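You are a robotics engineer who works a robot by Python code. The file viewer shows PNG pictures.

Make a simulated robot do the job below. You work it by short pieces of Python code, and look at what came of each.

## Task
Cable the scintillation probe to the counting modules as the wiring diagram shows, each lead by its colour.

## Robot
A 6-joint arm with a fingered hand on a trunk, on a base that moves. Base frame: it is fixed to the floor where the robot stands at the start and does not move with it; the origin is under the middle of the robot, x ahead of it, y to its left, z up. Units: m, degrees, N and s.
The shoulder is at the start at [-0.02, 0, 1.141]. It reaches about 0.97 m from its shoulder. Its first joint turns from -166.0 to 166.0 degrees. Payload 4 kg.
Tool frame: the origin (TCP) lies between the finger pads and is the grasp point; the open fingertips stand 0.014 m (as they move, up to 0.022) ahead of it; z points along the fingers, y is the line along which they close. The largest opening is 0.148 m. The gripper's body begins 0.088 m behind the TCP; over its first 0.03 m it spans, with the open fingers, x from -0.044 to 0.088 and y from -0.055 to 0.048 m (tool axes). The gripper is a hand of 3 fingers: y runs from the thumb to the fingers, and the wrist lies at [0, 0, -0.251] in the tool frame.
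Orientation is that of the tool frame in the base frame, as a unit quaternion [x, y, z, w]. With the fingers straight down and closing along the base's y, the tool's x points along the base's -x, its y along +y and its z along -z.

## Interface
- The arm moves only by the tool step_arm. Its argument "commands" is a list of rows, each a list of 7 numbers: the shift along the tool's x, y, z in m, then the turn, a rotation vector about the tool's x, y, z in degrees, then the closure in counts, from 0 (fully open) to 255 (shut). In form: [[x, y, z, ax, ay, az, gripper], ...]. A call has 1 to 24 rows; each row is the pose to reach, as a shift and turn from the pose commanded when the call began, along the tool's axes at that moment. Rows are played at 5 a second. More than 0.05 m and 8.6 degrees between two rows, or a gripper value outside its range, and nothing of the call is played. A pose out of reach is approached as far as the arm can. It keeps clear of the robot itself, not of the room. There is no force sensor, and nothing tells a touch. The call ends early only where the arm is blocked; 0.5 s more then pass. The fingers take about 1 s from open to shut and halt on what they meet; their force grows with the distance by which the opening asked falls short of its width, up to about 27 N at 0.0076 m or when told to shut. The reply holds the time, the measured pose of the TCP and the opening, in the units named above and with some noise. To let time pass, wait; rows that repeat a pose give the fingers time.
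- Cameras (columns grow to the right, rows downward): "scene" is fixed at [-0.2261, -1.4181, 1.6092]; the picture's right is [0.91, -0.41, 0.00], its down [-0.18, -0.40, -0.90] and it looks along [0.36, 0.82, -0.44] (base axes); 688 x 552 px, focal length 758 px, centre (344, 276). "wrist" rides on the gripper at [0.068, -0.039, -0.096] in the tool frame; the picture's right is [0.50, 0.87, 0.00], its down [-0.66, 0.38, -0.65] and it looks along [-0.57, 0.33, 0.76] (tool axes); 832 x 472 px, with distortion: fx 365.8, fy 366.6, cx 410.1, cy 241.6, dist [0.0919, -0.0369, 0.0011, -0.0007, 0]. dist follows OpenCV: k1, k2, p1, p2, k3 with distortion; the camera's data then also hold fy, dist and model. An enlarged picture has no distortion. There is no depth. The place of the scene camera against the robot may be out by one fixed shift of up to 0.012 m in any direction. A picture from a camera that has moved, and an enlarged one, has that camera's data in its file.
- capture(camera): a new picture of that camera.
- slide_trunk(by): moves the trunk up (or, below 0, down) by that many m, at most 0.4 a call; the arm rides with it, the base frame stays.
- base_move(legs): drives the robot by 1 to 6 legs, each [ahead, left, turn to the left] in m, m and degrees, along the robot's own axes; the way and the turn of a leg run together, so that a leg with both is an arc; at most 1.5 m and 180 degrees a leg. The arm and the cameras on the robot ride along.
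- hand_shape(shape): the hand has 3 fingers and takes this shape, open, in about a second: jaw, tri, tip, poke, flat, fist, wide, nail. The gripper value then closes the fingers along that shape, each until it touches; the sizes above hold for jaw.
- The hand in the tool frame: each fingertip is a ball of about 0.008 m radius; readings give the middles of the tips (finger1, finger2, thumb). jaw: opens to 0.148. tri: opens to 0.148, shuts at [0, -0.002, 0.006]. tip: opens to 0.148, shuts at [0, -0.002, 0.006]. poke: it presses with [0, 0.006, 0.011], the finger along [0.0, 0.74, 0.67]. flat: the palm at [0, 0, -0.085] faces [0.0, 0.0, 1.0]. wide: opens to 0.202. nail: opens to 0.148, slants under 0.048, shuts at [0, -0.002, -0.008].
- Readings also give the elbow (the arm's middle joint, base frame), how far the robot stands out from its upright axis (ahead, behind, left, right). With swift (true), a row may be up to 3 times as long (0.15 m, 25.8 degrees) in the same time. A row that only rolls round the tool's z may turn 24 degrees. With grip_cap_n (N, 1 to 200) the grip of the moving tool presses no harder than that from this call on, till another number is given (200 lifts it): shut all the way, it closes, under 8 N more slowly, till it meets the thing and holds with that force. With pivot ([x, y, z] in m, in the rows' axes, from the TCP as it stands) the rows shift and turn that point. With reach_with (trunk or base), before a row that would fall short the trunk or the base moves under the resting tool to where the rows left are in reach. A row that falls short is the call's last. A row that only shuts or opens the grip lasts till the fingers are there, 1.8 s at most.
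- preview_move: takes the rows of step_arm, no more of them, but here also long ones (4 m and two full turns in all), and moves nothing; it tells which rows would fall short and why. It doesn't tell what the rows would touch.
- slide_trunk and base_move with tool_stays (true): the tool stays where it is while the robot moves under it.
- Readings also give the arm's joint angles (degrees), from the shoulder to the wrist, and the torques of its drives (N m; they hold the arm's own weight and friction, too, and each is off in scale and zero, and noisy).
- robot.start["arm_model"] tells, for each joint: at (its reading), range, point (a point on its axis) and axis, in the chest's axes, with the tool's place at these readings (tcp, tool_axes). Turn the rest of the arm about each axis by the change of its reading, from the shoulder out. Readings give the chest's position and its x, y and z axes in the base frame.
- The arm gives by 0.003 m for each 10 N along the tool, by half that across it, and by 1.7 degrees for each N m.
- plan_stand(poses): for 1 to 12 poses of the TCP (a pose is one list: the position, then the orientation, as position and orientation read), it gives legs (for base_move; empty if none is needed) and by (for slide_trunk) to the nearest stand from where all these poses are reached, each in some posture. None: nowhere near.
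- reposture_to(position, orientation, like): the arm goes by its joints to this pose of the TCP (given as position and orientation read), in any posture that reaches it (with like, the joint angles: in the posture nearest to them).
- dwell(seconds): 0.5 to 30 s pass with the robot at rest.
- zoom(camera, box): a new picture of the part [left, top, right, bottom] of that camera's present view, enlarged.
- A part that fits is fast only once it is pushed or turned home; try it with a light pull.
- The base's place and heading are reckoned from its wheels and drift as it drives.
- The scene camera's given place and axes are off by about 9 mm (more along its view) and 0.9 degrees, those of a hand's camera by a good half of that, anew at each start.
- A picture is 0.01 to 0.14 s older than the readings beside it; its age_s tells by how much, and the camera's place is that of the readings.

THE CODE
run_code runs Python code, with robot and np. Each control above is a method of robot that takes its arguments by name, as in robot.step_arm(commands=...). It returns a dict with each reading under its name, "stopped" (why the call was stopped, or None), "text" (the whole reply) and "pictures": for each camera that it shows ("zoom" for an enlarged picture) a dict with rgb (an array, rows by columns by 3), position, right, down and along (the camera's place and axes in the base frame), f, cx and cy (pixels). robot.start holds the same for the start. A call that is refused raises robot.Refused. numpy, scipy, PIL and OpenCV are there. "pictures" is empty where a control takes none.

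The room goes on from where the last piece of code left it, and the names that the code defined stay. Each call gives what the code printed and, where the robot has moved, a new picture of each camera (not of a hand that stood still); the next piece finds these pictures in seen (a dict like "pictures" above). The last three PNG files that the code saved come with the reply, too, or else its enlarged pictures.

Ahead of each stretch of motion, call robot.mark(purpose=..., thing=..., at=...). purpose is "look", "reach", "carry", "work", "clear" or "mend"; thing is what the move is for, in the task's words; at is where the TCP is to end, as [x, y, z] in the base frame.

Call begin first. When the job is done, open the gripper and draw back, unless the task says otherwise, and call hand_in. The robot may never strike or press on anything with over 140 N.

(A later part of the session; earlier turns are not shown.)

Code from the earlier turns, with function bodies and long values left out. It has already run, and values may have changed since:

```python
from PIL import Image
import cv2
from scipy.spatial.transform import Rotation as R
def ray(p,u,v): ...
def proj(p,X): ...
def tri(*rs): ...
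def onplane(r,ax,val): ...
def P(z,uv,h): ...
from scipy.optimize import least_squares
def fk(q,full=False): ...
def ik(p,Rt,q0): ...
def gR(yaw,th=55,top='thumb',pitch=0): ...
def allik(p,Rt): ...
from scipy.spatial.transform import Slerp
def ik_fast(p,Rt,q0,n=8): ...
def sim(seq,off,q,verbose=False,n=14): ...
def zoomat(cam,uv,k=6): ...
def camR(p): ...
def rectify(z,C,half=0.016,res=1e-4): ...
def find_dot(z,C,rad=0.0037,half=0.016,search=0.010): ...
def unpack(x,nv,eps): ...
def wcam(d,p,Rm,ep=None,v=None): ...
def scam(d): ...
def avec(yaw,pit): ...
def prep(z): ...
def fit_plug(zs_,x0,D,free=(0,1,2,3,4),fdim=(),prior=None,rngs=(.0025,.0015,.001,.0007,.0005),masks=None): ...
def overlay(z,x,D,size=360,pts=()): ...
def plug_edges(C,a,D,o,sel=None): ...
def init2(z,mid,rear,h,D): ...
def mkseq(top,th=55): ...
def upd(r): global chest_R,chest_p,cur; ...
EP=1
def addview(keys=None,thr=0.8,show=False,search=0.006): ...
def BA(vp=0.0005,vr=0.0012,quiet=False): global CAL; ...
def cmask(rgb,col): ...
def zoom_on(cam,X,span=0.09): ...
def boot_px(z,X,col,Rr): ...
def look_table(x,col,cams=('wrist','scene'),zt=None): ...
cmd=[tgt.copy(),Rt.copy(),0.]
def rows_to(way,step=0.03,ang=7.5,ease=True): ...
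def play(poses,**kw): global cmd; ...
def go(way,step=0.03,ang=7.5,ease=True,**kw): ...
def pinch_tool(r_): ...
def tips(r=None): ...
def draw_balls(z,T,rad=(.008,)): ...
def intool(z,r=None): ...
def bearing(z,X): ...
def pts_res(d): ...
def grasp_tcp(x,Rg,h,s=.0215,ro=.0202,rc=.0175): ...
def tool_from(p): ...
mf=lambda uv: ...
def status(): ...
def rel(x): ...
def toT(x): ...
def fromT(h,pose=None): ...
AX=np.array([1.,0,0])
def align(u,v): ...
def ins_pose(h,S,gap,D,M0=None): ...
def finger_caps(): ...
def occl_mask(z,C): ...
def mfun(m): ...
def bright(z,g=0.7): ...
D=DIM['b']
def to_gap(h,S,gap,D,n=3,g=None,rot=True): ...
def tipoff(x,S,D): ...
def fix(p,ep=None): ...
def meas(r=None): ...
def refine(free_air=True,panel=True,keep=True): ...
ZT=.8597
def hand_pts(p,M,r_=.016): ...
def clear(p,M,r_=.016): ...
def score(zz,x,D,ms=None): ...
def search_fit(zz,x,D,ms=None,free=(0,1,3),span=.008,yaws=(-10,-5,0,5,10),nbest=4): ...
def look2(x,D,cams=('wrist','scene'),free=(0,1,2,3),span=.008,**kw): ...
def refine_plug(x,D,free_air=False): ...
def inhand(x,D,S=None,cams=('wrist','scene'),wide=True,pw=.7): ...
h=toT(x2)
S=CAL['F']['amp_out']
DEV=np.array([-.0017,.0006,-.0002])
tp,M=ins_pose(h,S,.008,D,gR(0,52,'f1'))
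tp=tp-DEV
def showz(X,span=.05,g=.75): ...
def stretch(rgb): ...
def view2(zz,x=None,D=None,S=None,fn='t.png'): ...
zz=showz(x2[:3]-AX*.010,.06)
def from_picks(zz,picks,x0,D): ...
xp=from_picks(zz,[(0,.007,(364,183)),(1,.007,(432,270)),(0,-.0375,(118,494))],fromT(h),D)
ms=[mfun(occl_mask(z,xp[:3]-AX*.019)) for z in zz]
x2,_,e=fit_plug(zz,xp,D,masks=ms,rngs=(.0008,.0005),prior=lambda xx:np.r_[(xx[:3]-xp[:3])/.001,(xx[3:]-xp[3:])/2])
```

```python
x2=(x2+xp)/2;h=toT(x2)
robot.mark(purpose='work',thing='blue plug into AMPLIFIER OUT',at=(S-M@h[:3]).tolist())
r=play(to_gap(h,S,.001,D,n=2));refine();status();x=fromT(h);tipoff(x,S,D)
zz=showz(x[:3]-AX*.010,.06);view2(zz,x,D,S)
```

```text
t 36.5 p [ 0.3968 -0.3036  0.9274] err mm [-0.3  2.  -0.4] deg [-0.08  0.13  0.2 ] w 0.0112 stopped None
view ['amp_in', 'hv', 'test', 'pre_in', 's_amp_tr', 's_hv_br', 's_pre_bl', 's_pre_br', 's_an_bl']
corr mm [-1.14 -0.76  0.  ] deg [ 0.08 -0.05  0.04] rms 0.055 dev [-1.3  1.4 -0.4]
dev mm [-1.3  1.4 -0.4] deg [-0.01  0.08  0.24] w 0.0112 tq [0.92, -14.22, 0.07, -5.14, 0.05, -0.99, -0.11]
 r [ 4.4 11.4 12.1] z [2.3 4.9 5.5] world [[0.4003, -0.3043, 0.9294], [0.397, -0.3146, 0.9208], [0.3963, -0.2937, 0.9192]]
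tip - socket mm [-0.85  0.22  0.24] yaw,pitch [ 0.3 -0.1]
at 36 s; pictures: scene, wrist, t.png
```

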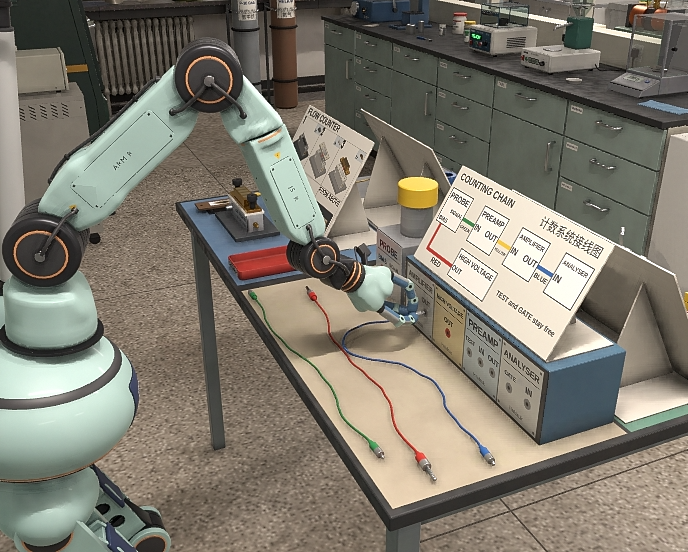

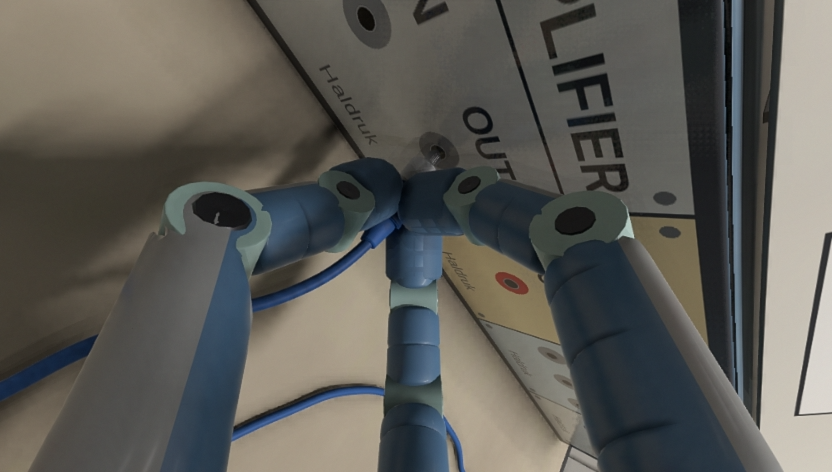

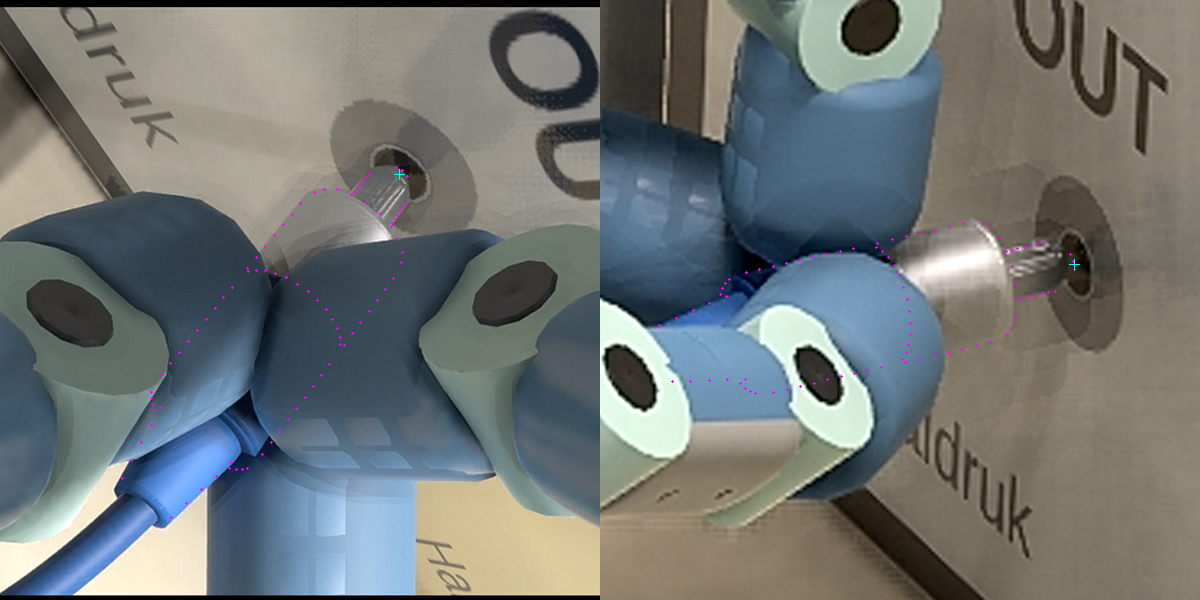

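```python
p,M,g=cmd;p=p+[0,-.0002,-.0001]
r=play([(p+AX*d,M,g) for d in(.0025,.0055)]);refine(False,keep=False);status();x=fromT(h);tipoff(x,S,D)
zz=showz(x[:3]-AX*.010,.06);view2(zz,x,D,S)
```

```text
t 37.4 p [ 0.4029 -0.3045  0.9275] err mm [ 0.3  1.2 -0.2] deg [0.02 0.11 0.23] w 0.008 stopped None
view ['amp_in', 'hv', 's_amp_tr']
corr mm [-1.69 -0.12  0.05] deg [-0.03  0.02 -0.01] rms 0.02 dev [-1.5  1.1 -0.1]
dev mm [-1.5  1.1 -0.1] deg [-0.01  0.13  0.22] w 0.008 tq [1.06, -14.09, 0.03, -5.35, -0.03, -0.89, -0.04]
 r [5.9 8.3 9. ] z [3.8 4.2 4.1] world [[0.4078, -0.3055, 0.9298], [0.4011, -0.3108, 0.9206], [0.4015, -0.2968, 0.9215]]
tip - socket mm [ 4.5  -0.26  0.4 ] yaw,pitch [ 0.3 -0.1]
at 38 s; pictures: scene, wrist, t.png
```

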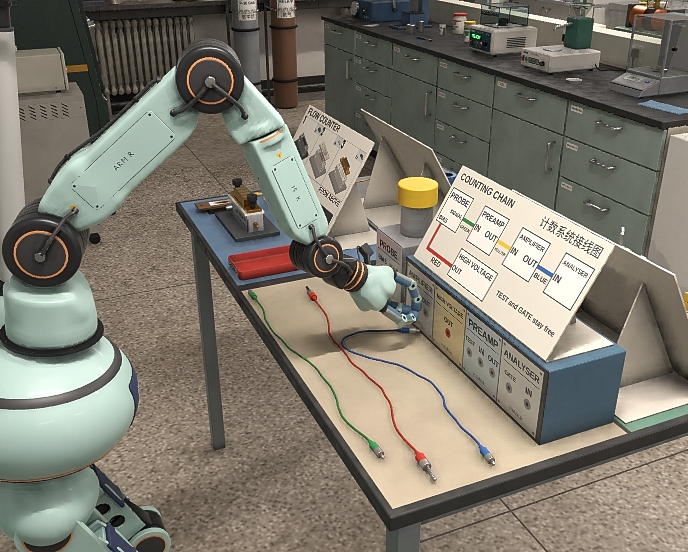

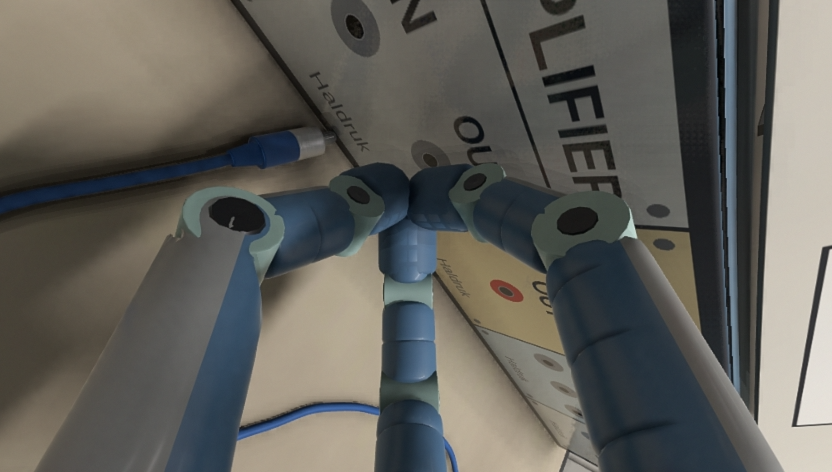

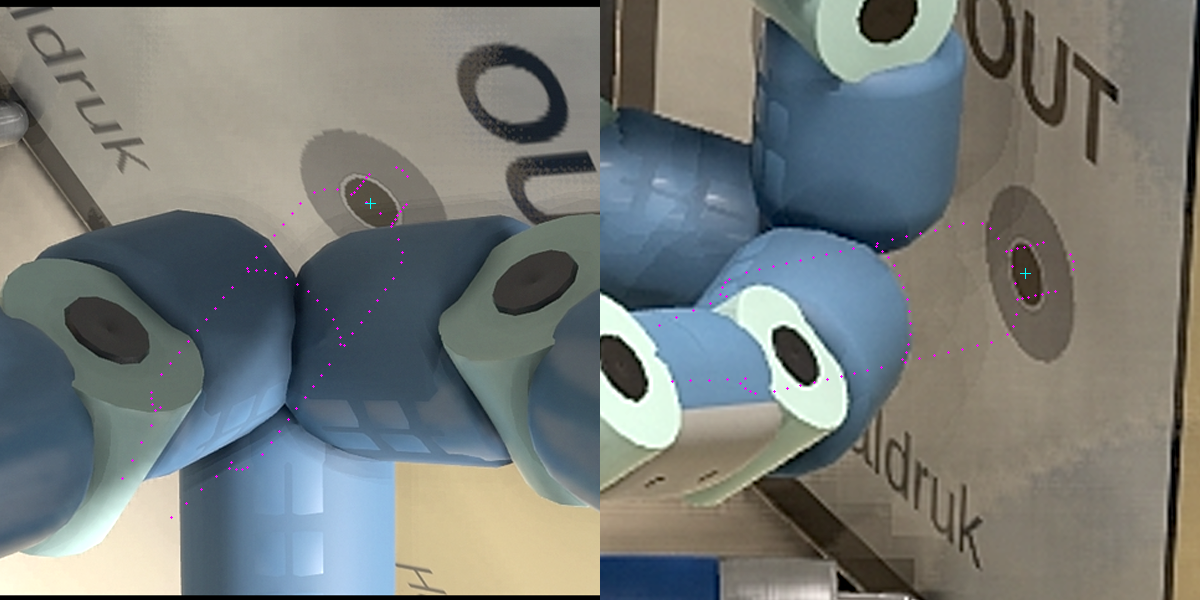

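```python
wb=fix(robot.capture(camera='wrist')['pictures']['wrist'],EP)
x=init2(wb,(334,138),(232,158),ZT+.006,D);print(x)
x=look2(x,D,span=.005)
```

```text
[  0.4233  -0.2842   0.8657 -27.6601   0.    ]
fit [  0.4232  -0.2836   0.8656 -26.8039   0.    ] score 0.29
  s -3.9 dist 69.4 up 64.2
  s -7.4 dist 64.8 up 55.0
  s -13.4 dist 59.9 up 55.9
at 38 s; pictures: t.png
```

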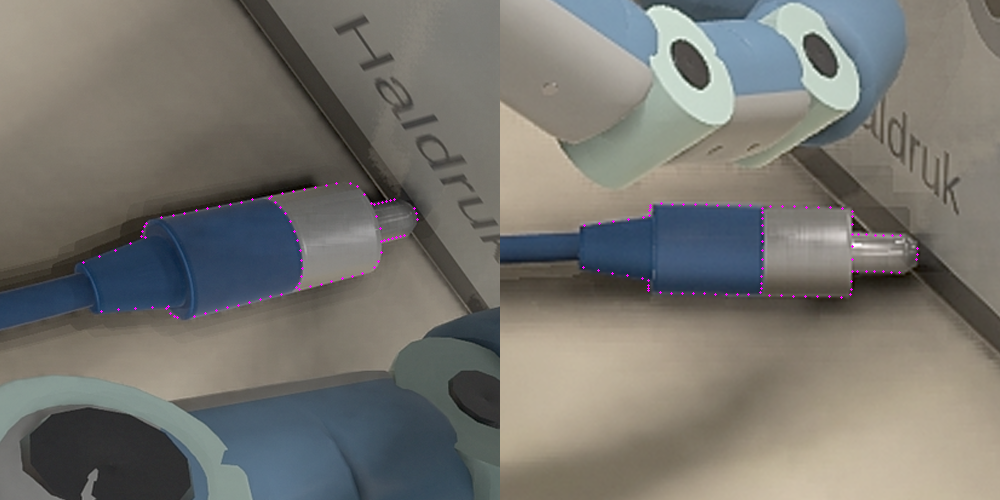

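```python
DEV=np.array([-.0015,.0011,-.0003])
Rg=gR(x[3],55,'f1');tcp=grasp_tcp(x,Rg,.0155,s=.020,ro=.0185,rc=.0145)-DEV;print(clear(tcp+DEV-[0,0,.008],Rg,.0185))
robot.mark(purpose='mend',thing='blue lead, far plug',at=tcp.tolist())
r=go([((.394,-.292,.912),gR(-14,55,'f1'),219),(tcp,Rg,219)],step=.012,ang=6);refine(keep=False);status()
x2=look2(x,D,span=.008)
```

```text
{'f1tip': 2, 'f1k1': 4, 'f1k2': 15, 'f2tip': 24, 'thtip': 9, 'thk1': 15}
t 39.3 p [ 0.4062 -0.2748  0.8859] err mm [-0.   0.5 -0.6] deg [0.32 0.05 0.05] w 0.0197 stopped None
view ['s_amp_bl']
dev mm [-0.5  0.4 -0.4] deg [0.32 0.05 0.05] w 0.0197 tq [0.6, -15.31, 0.12, -4.21, -0.27, -1.05, -0.02]
 r [17.9 19.  18. ] z [5.3 5.9 6.1] world [[0.419, -0.2811, 0.8977], [0.3976, -0.289, 0.8745], [0.4126, -0.2609, 0.8753]]
fit [  0.4245  -0.2844   0.8657 -26.5095   0.    ] score 0.203
  s -6.4 dist 32.0 up 32.0
  s -22.0 dist 18.4 up 8.8
  s -21.2 dist 18.4 up 9.6
at 39 s; pictures: scene, wrist, t.png
```

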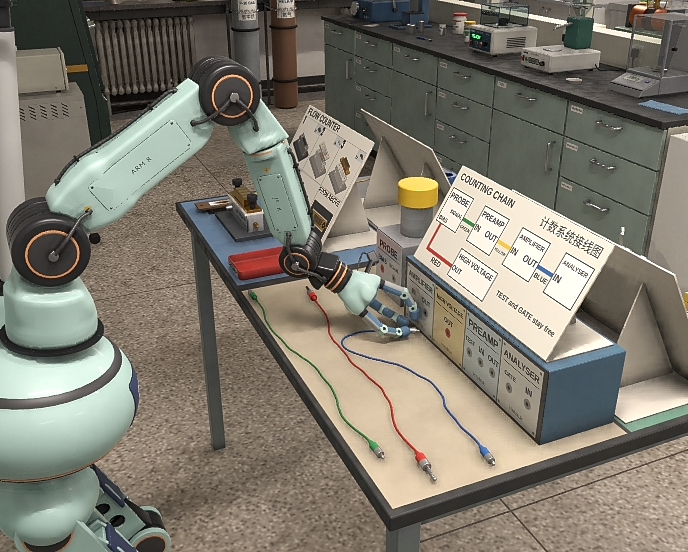

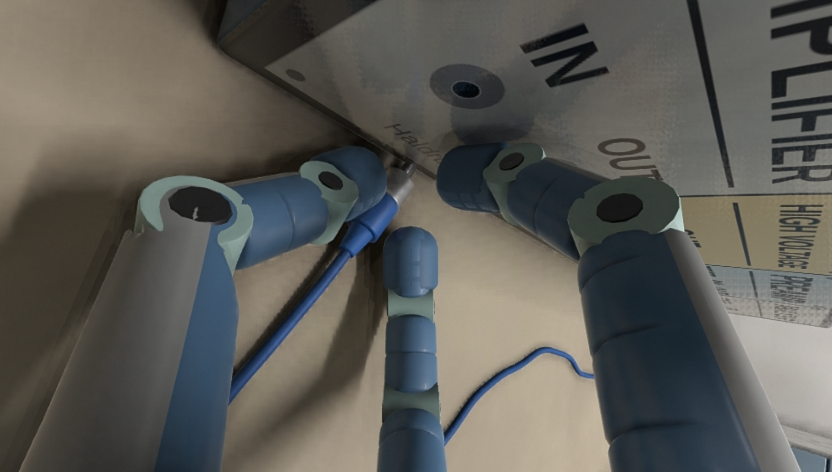

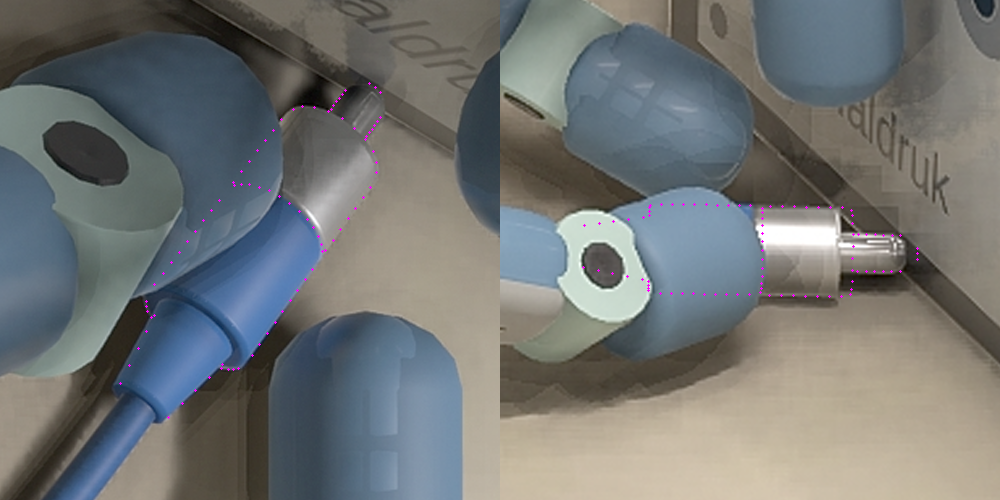

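```python
p=cmd[0].copy();a=avec(x[3],0)
r=play([(p-[0,0,.004],Rg,219),(p-[0,0,.0075],Rg,219),(p-[0,0,.0105],Rg,226),(p-[0,0,.0115],Rg,226)],grip_cap_n=3);refine(False,panel=False);status()
def relonly(x,D,free=(0,1,2,3),span=.003,**kw):
    z=zoom_on('wrist',x[:3]-avec(*x[3:])*.012,.075);m=[mfun(occl_mask(z,x[:3]-avec(*x[3:])*.02))]
    xx=search_fit([z],x,D,m,free,span=span,yaws=(-3,0,3));rel(xx);return xx,z
xx,z=relonly(x,D)
z2=zoom_on('scene',x[:3]-avec(*x[3:])*.025+[0,0,.005],.1);Image.fromarray(draw_balls(bright(z2),tips())).save('a.png');Image.fromarray(overlay(bright(z),xx,D,500)).save('t.png')
```

```text
t 40.5 p [ 0.4064 -0.2739  0.8767] err mm [0.2 1.5 1.7] deg [0.25 0.01 0.22] w 0.0188 stopped None
dev mm [0.2 1.5 1.7] deg [0.25 0.01 0.22] w 0.0188 tq [1.43, -13.28, -0.03, -3.87, 0.06, -0.39, -0.16]
 r [13.5 15.1 13. ] z [4.  3.7 3.6] world [[0.4161, -0.2791, 0.8854], [0.3997, -0.2857, 0.8693], [0.4111, -0.2633, 0.8697]]
fit [  0.4248  -0.2827   0.8668 -27.7674   0.    ] score 0.214
  s -9.4 dist 18.6 up 18.6
  s -20.8 dist 14.6 up 2.4
  s -21.2 dist 11.2 up 2.9
at 40 s; pictures: scene, wrist, a.png, t.png
```

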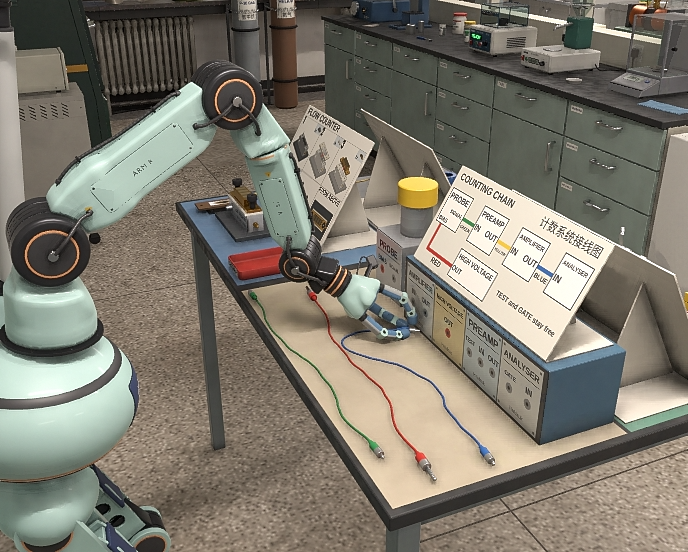

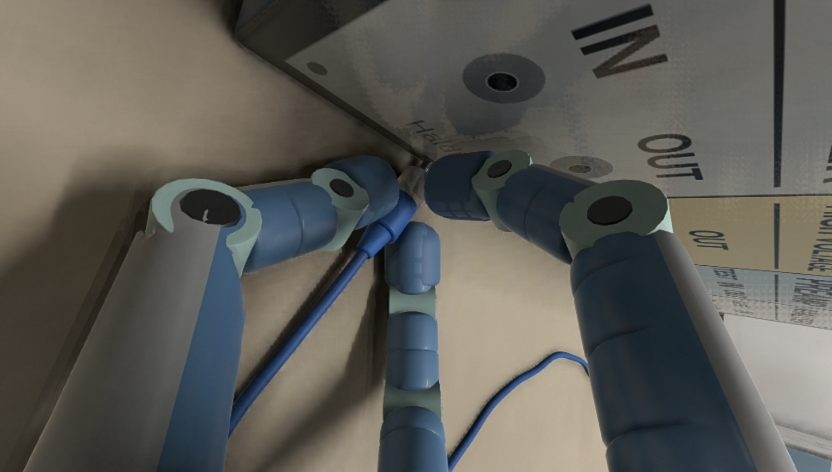

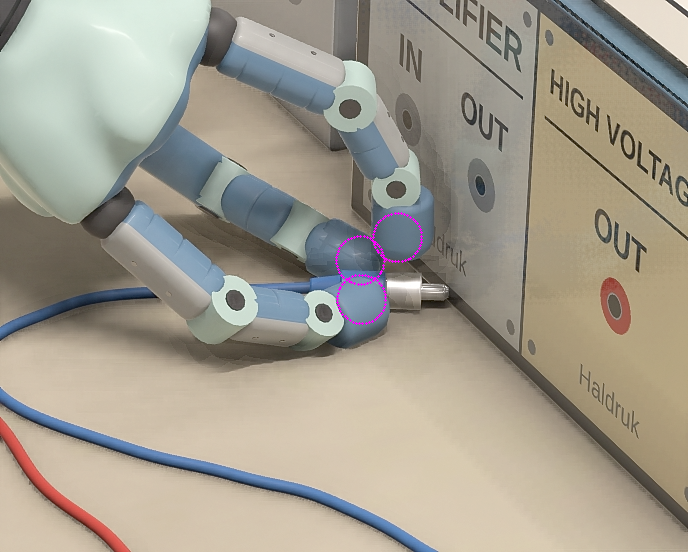

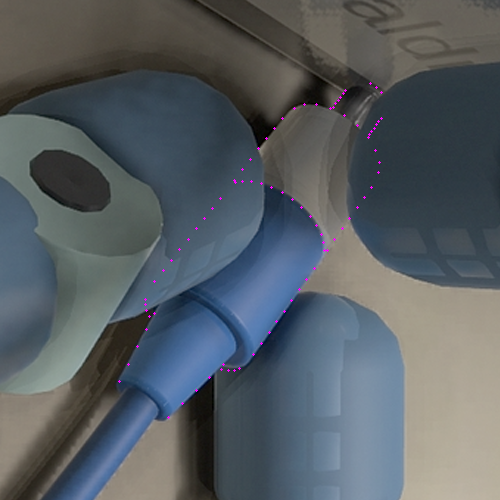

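```python
h=toT(xx);p=cmd[0].copy()
robot.mark(purpose='carry',thing='blue lead, far plug',at=(p-a*.012+[0,0,.022]).tolist())
r=play([(p-[0,0,.001],Rg,246),(p-a*.002+[0,0,.007],Rg,246),(p-a*.007+[0,0,.014],Rg,246),(p-a*.012+[0,0,.022],Rg,246)],grip_cap_n=4);refine(keep=False);status()
x2,zz=inhand(fromT(h),D)
```

```text
t 41.7 p [ 0.3952 -0.2687  0.8973] err mm [-0.3  1.2  0.2] deg [ 0.25 -0.    0.17] w 0.015 stopped None
view ['amp_out', 's_amp_bl']
corr mm [-1.83  0.15 -0.15] deg [ 0.01  0.   -0.01] rms 0.022 dev [-2.2  1.4  0.1]
dev mm [-2.2  1.4  0.1] deg [0.26 0.   0.16] w 0.015 tq [-0.01, -14.61, 0.03, -4.77, -0.14, -0.97, -0.11]
 r [11.6 14.5 13.2] z [4.  5.2 5.4] world [[0.4021, -0.2732, 0.9043], [0.388, -0.2803, 0.8887], [0.3989, -0.2586, 0.8885]]
plug [  0.4129  -0.279    0.8848 -27.9617  -1.3929] score 0.203
  s -12.7 dist 19.2 up 19.2
  s -21.4 dist 13.3 up 3.5
  s -22.0 dist 11.9 up 3.2
  next [(np.float32(0.203), [0.0, -0.0, -0.0], [-0.0, 0.0]), (np.float32(0.203), [-0.0, -0.0, -0.0], [-0.1, -0.1])]
at 42 s; pictures: scene, wrist, t.png
```

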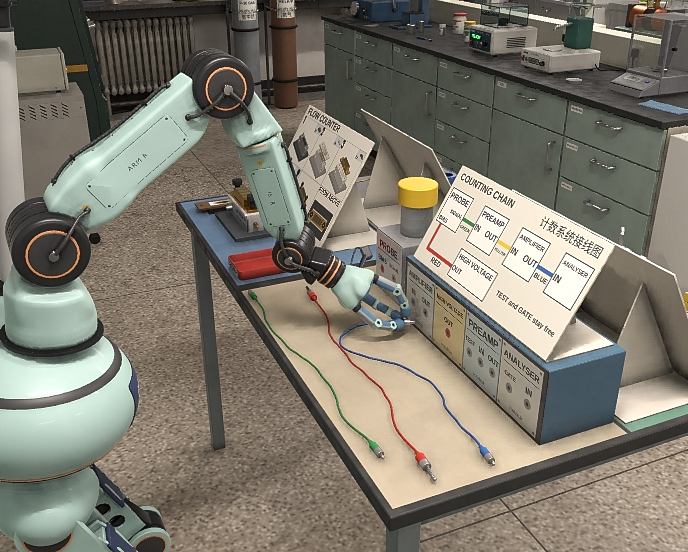

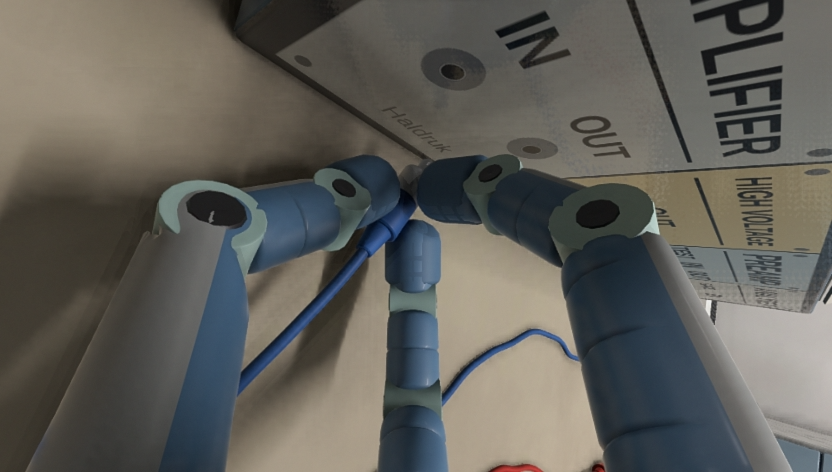

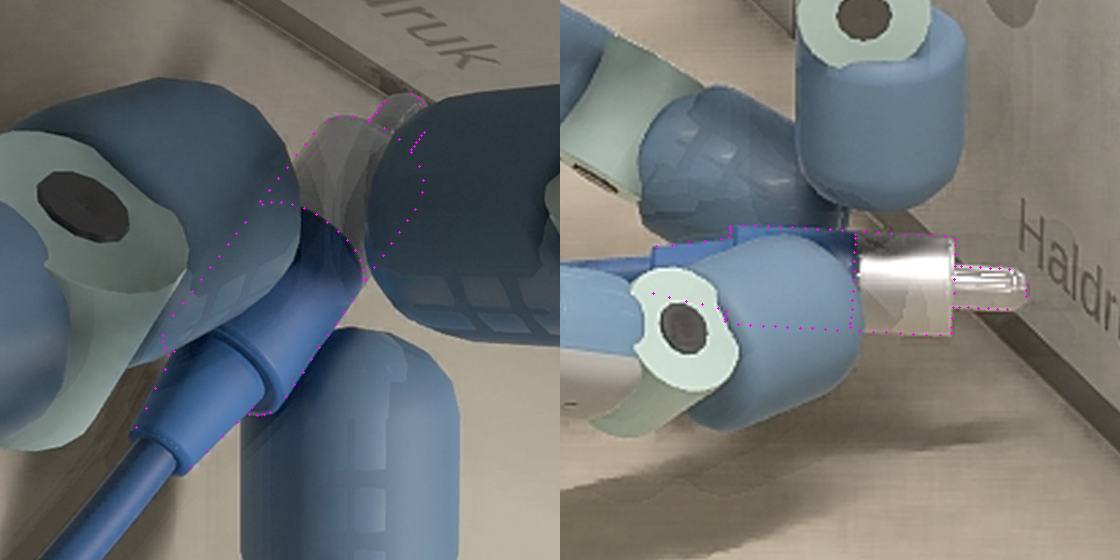

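```python
h=toT(x2);DEV=np.array([-.0015,.0012,-.0003])
tp,M=ins_pose(h,S,.005,D,gR(0,55,'f1'));tp=tp-DEV;print(tp,clear(tp,M,.012))
robot.mark(purpose='carry',thing='blue lead, far plug, to AMPLIFIER OUT',at=tp.tolist())
r=go([((cmd[0]+tp)/2+[-.003,0,.003],Slerp([0,1],R.from_matrix([cmd[1],M]))(.5).as_matrix(),246),(tp,M,246)],step=.012,ang=6,grip_cap_n=11);refine();status()
x=fromT(h);tipoff(x,S,D);zz=showz(x[:3]-AX*.010,.06);view2(zz,x,D,S)
```

```text
[ 0.3964 -0.3054  0.9266] {'f1tip': 13, 'f1k1': 18, 'f2tip': 23, 'thtip': 23}
t 43.4 p [ 0.3968 -0.3049  0.927 ] err mm [0.4 0.6 0.4] deg [-0.19 -0.07  0.07] w 0.013 stopped None
view ['amp_in', 'amp_out', 'hv', 'test', 'pre_in', 's_amp_tr', 's_hv_br', 's_pre_bl']
corr mm [-2.04  0.36 -0.52] deg [-0.02  0.03 -0.03] rms 0.056 dev [-1.8  0.9 -0.2]
dev mm [-1.8  0.9 -0.2] deg [-0.21 -0.03  0.04] w 0.013 tq [1.4, -14.36, -0.02, -4.84, -0.03, -0.93, -0.01]
 r [ 7.6 14.3 11.9] z [1.9 4.9 5. ] world [[0.4005, -0.3051, 0.9317], [0.3953, -0.3172, 0.9183], [0.3952, -0.2945, 0.9185]]
tip - socket mm [-5.25 -0.37  0.15] yaw,pitch [0. 0.]
at 43 s; pictures: scene, wrist, t.png
```

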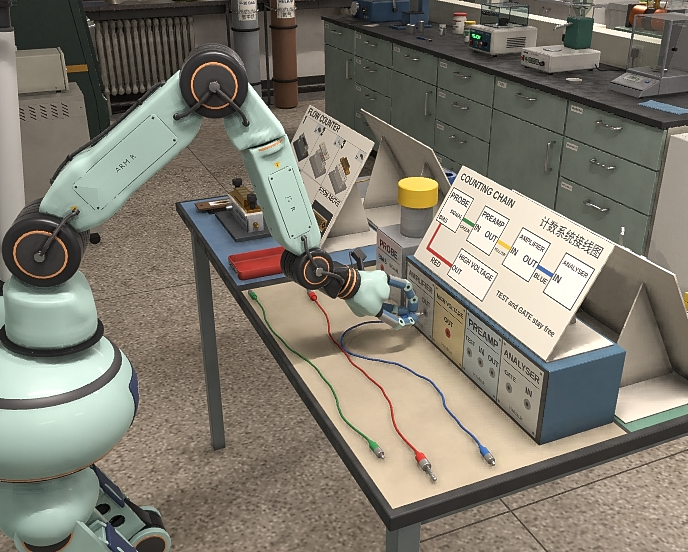

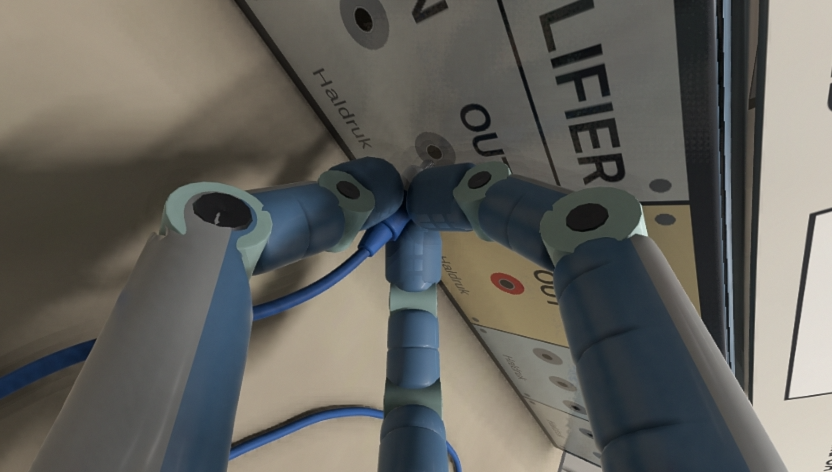

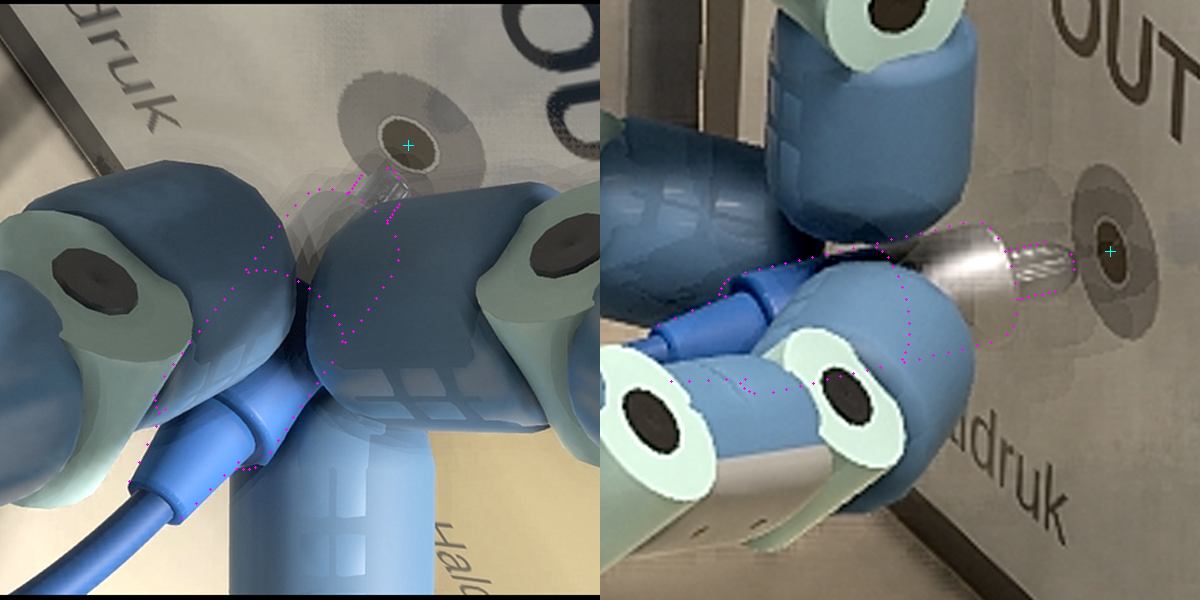

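```python
def local_fit(zz,x,D,sp=.001,sa=2.,rngs=(.0012,.0008,.0005)):
    ms=[mfun(occl_mask(z,x[:3]-avec(*x[3:])*.019)) for z in zz]
    x2,_,e=fit_plug(zz,x,D,masks=ms,rngs=rngs,prior=lambda xx:np.r_[(xx[:3]-x[:3])/sp,(xx[3:]-x[3:])/sa]);print('local',x2,round(float(score(zz,x,D,ms)),3),round(float(score(zz,x2,D,ms)),3));rel(x2);return x2
x2=local_fit(zz,x,D);tipoff(x2,S,D);view2(zz,x2,D,S,'a.png')
xp=from_picks(zz,[(0,.007,(388,190)),(1,.007,(456,268)),(0,-.0375,(153,503))],x,D);tipoff(xp,S,D)
```

```text
local [ 0.417  -0.3054  0.9147 -1.037  -0.6099] 0.141 0.151
  s -16.7 dist 16.8 up 16.8
  s -21.5 dist 12.7 up 3.3
  s -22.1 dist 11.1 up 3.5
tip - socket mm [-5.37 -1.19  0.08] yaw,pitch [-1.  -0.6]
picks [ 0.4178 -0.3053  0.9148 -0.4081  0.6558] [-0.7  0.4  0.6 -0.6 -0.   0.1  0.4 -0.   0. ]
tip - socket mm [-4.6  -0.98  0.35] yaw,pitch [-0.4  0.7]
at 43 s; pictures: a.png
```

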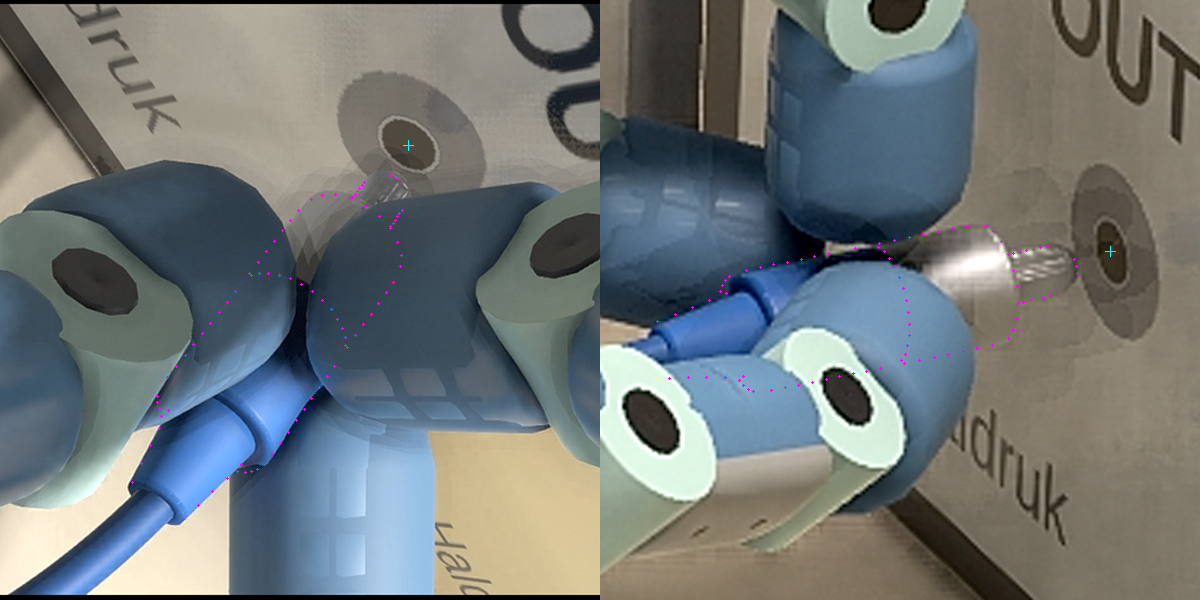

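```python
x2=x2*.7+xp*.3;h=toT(x2)
robot.mark(purpose='work',thing='blue plug into AMPLIFIER OUT',at=(S-M@h[:3]).tolist())
r=play(to_gap(h,S,-.002,D,n=3));refine(False,keep=False);status();x=fromT(h);tipoff(x,S,D)
zz=showz(x[:3]-AX*.010,.06);x2=local_fit(zz,x,D);tipoff(x2,S,D);view2(zz,x,D,S)
```

```text
t 44.2 p [ 0.4028 -0.3041  0.927 ] err mm [-0.7  0.6  0.7] deg [ 0.16  0.21 -0.  ] w 0.0132 stopped None
view ['amp_in', 'hv', 'test', 's_amp_tr', 's_hv_br', 's_pre_bl']
corr mm [-1.57  0.22 -0.73] deg [-0.05  0.    0.03] rms 0.06 dev [-2.2  0.8  0. ]
dev mm [-2.2  0.8  0. ] deg [0.11 0.22 0.03] w 0.0132 tq [1.34, -15.01, 0.01, -5.73, 0.0, -1.28, -0.04]
 r [ 7.6 15.1 11.9] z [1.9 5.4 5. ] world [[0.4071, -0.3044, 0.9316], [0.4028, -0.3176, 0.918], [0.4016, -0.2938, 0.9184]]
tip - socket mm [1.48 0.05 0.04] yaw,pitch [-0.  -0.3]
local [ 0.4234 -0.3042  0.9144 -0.3195 -1.2021] 0.166 0.179
  s -16.6 dist 16.8 up 16.8
  s -20.6 dist 13.9 up 3.2
  s -21.9 dist 10.9 up 3.5
tip - socket mm [ 0.97  0.12 -0.3 ] yaw,pitch [-0.3 -1.2]
at 44 s; pictures: scene, wrist, t.png
```

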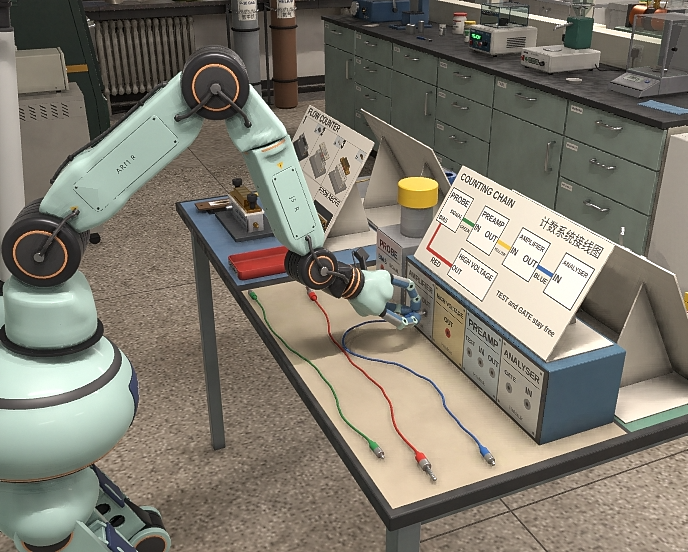

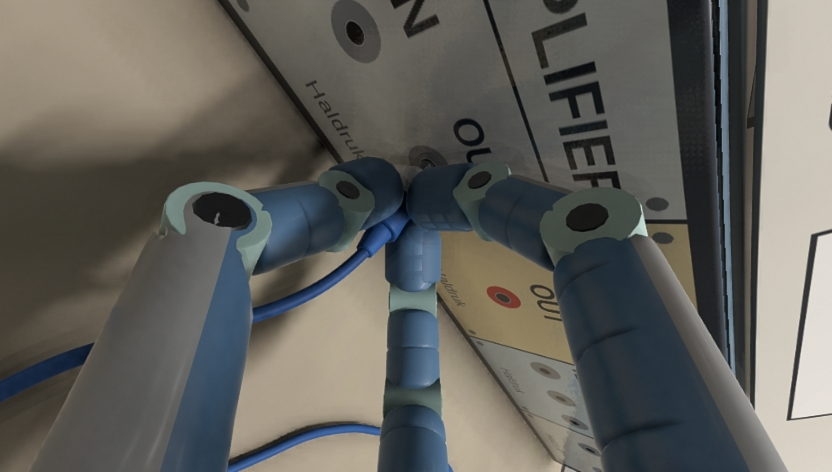

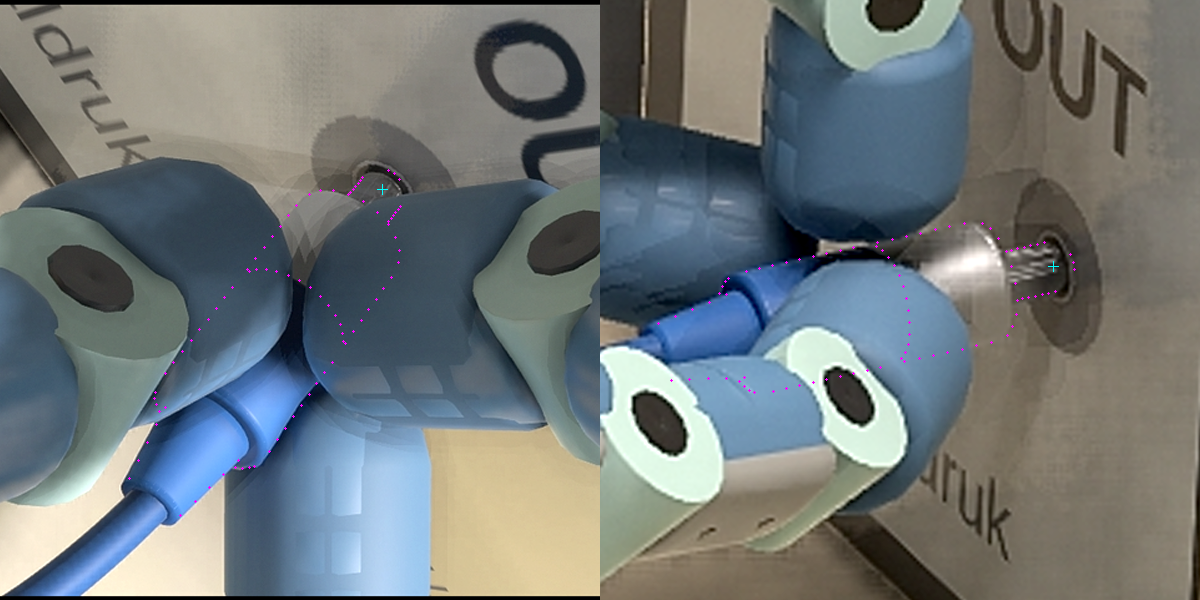

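```python
p,M,g=cmd
r=play([(p+AX*.002,M,g)]);refine(False,keep=False);status();x=fromT(h);tipoff(x,S,D)
zz=showz(x[:3]-AX*.010,.06);x2=local_fit(zz,np.r_[(x[:3]+x2[:3])/2,x2[3:]],D,sp=.002,rngs=(.002,.0012,.0008,.0005));tipoff(x2,S,D);view2(zz,x2,D,S)
```

```text
t 44.9 p [ 0.4042 -0.3033  0.9269] err mm [-1.3  1.5  0.5] deg [0.11 0.24 0.06] w 0.0134 stopped None
view ['amp_in', 'hv', 's_amp_tr']
corr mm [-1.52 -0.51 -0.08] deg [-0.02  0.03 -0.03] rms 0.029 dev [-2.9  0.9  0.4]
dev mm [-2.9  0.9  0.4] deg [0.1  0.26 0.04] w 0.0134 tq [0.79, -14.58, 0.03, -6.29, 0.07, -1.45, -0.08]
 r [ 6.3 13.3 11.9] z [1.6 5.9 5. ] world [[0.4074, -0.3028, 0.9311], [0.4044, -0.3155, 0.9183], [0.4029, -0.2937, 0.9189]]
tip - socket mm [2.76 0.1  0.43] yaw,pitch [ 0.  -0.3]
local [ 0.4241 -0.3042  0.9145 -0.6745 -1.7746] 0.171 0.179
  s -17.3 dist 16.2 up 16.1
  s -19.6 dist 12.0 up 3.2
  s -21.5 dist 10.9 up 3.7
tip - socket mm [ 1.71  0.1  -0.37] yaw,pitch [-0.7 -1.8]
at 45 s; pictures: scene, wrist, t.png
```

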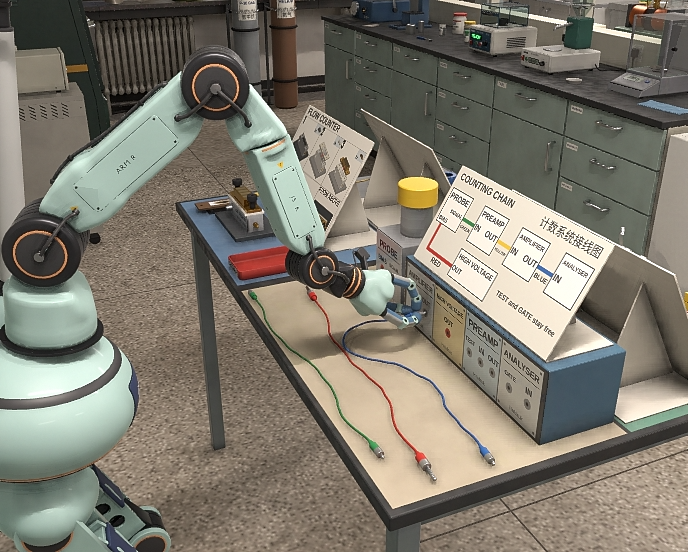

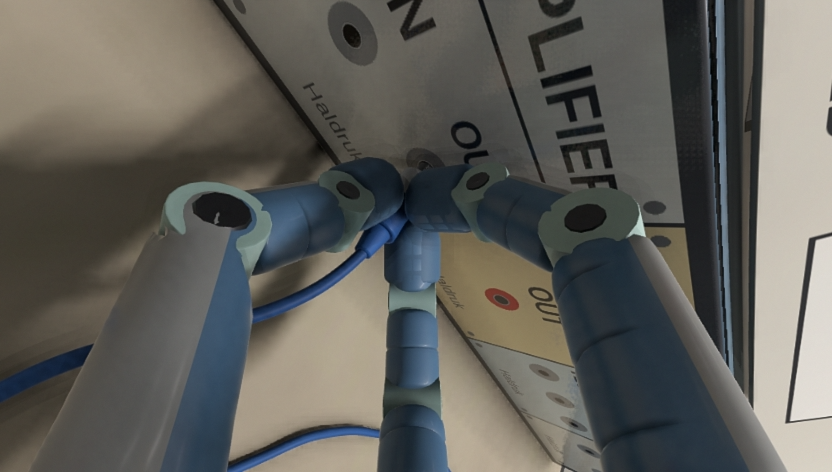

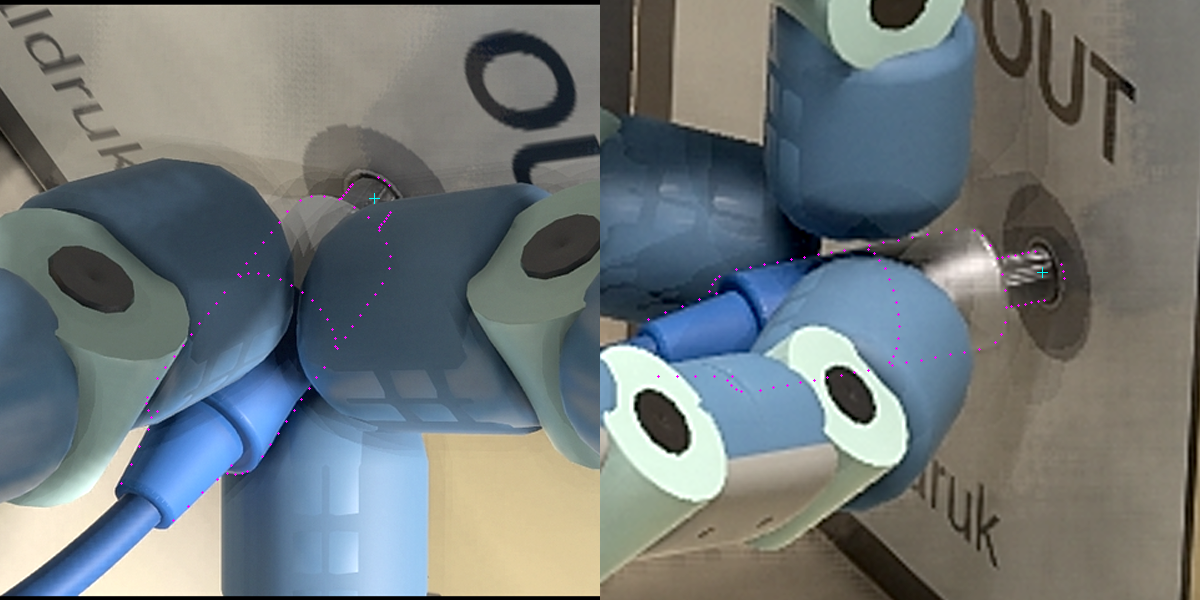

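```python
p,M,g=cmd
r=play([(p+AX*.0005,M,g),(p+AX*.0025,M,g)],grip_cap_n=15);refine(False,keep=False);status();x=fromT(h);tipoff(x,S,D)
zz=showz(x2[:3]-AX*.008,.06);x2=local_fit(zz,np.r_[x2[:3]+AX*.0015,x2[3:]],D,sp=.002,rngs=(.002,.0012,.0008,.0005));tipoff(x2,S,D);view2(zz,x2,D,S)
```

```text
t 45.8 p [ 0.4072 -0.3039  0.9272] err mm [-0.8  0.9  0.9] deg [0.22 0.14 0.06] w 0.0094 stopped None
view ['amp_in', 'hv', 'test', 'pre_in', 'pre_out', 'gate', 's_amp_tr', 's_hv_br', 's_pre_bl', 's_pre_br', 's_an_bl']
corr mm [-0.77  0.08 -0.78] deg [-0.12 -0.01 -0.02] rms 0.129 dev [-1.6  0.8  0.3]
dev mm [-1.6  0.8  0.3] deg [0.1  0.13 0.04] w 0.0094 tq [1.27, -14.71, 0.18, -4.71, 0.02, -1.07, -0.11]
 r [3.7 9.7 8.8] z [1.4 4.1 5.2] world [[0.4097, -0.3043, 0.9289], [0.4073, -0.3122, 0.92], [0.4079, -0.2965, 0.9199]]
tip - socket mm [6.64 0.   0.34] yaw,pitch [ 0.  -0.2]
local [ 0.4253 -0.3049  0.9148  0.2668 -1.9271] 0.083 0.091
  s -16.1 dist 13.6 up 13.6
  s -18.2 dist 8.6 up 4.6
  s -17.5 dist 9.6 up 4.5
tip - socket mm [ 2.85 -0.44 -0.06] yaw,pitch [ 0.3 -1.9]
at 46 s; pictures: scene, wrist, t.png
```

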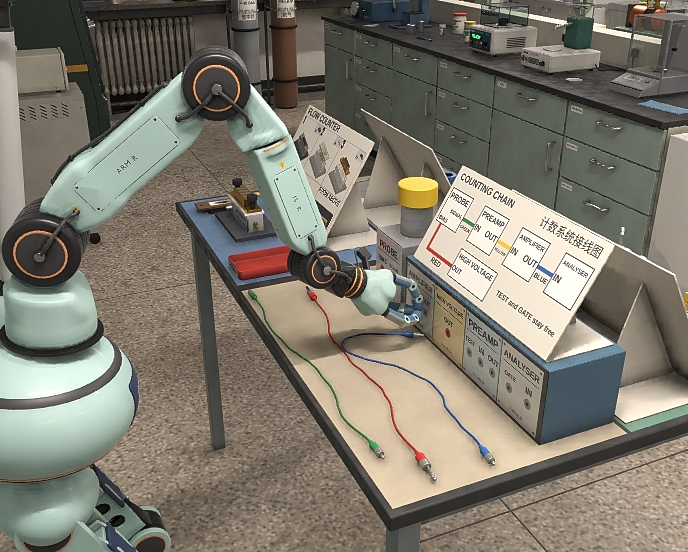

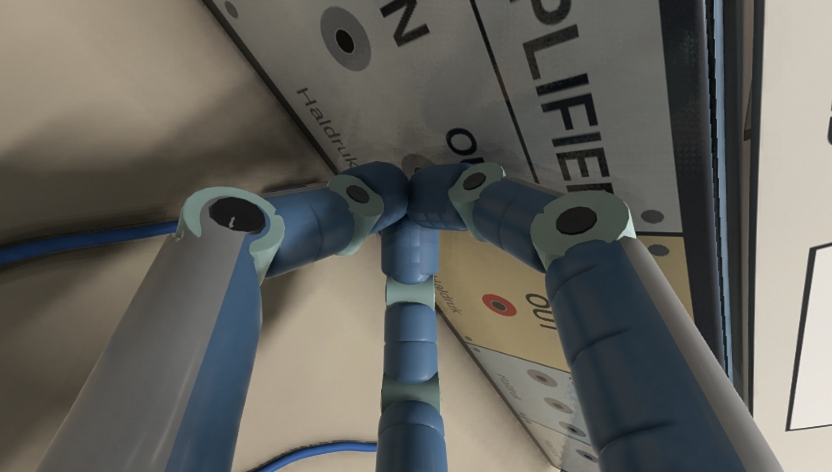

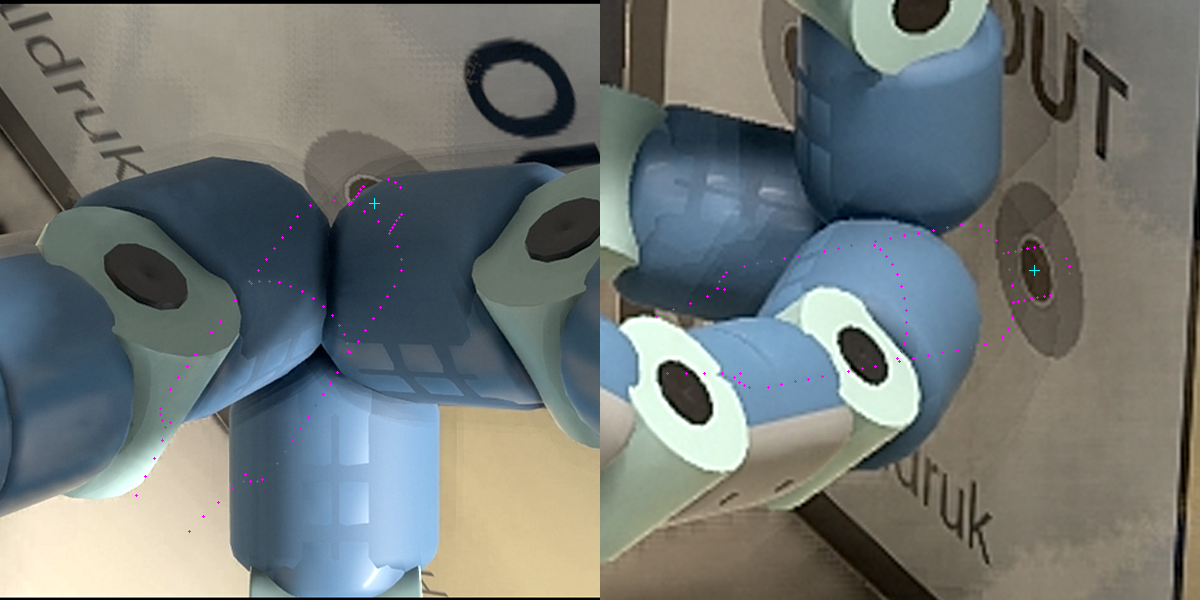

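```python
ze=fix(zoomat('scene',(283,358)),EP);ze2=fix(zoomat('scene',(385,515)),EP)
ims=[]
for z in(ze,ze2):
    im=(255*(z['rgb']/255.)**.55).astype(np.uint8).copy()
    for xx_ in(.14,.15,.16,.17):
        for y in np.arange(-.8,0,.02):
            u=proj(z,[xx_,y,ZT])[0];cv2.circle(im,(int(u[0]),int(u[1])),1,(255,0,255) if xx_==.15 else (0,255,255),-1)
    ims.append(im)
Image.fromarray(np.hstack(ims)).save('t.png')
```

```text
at 46 s; pictures: t.png
```

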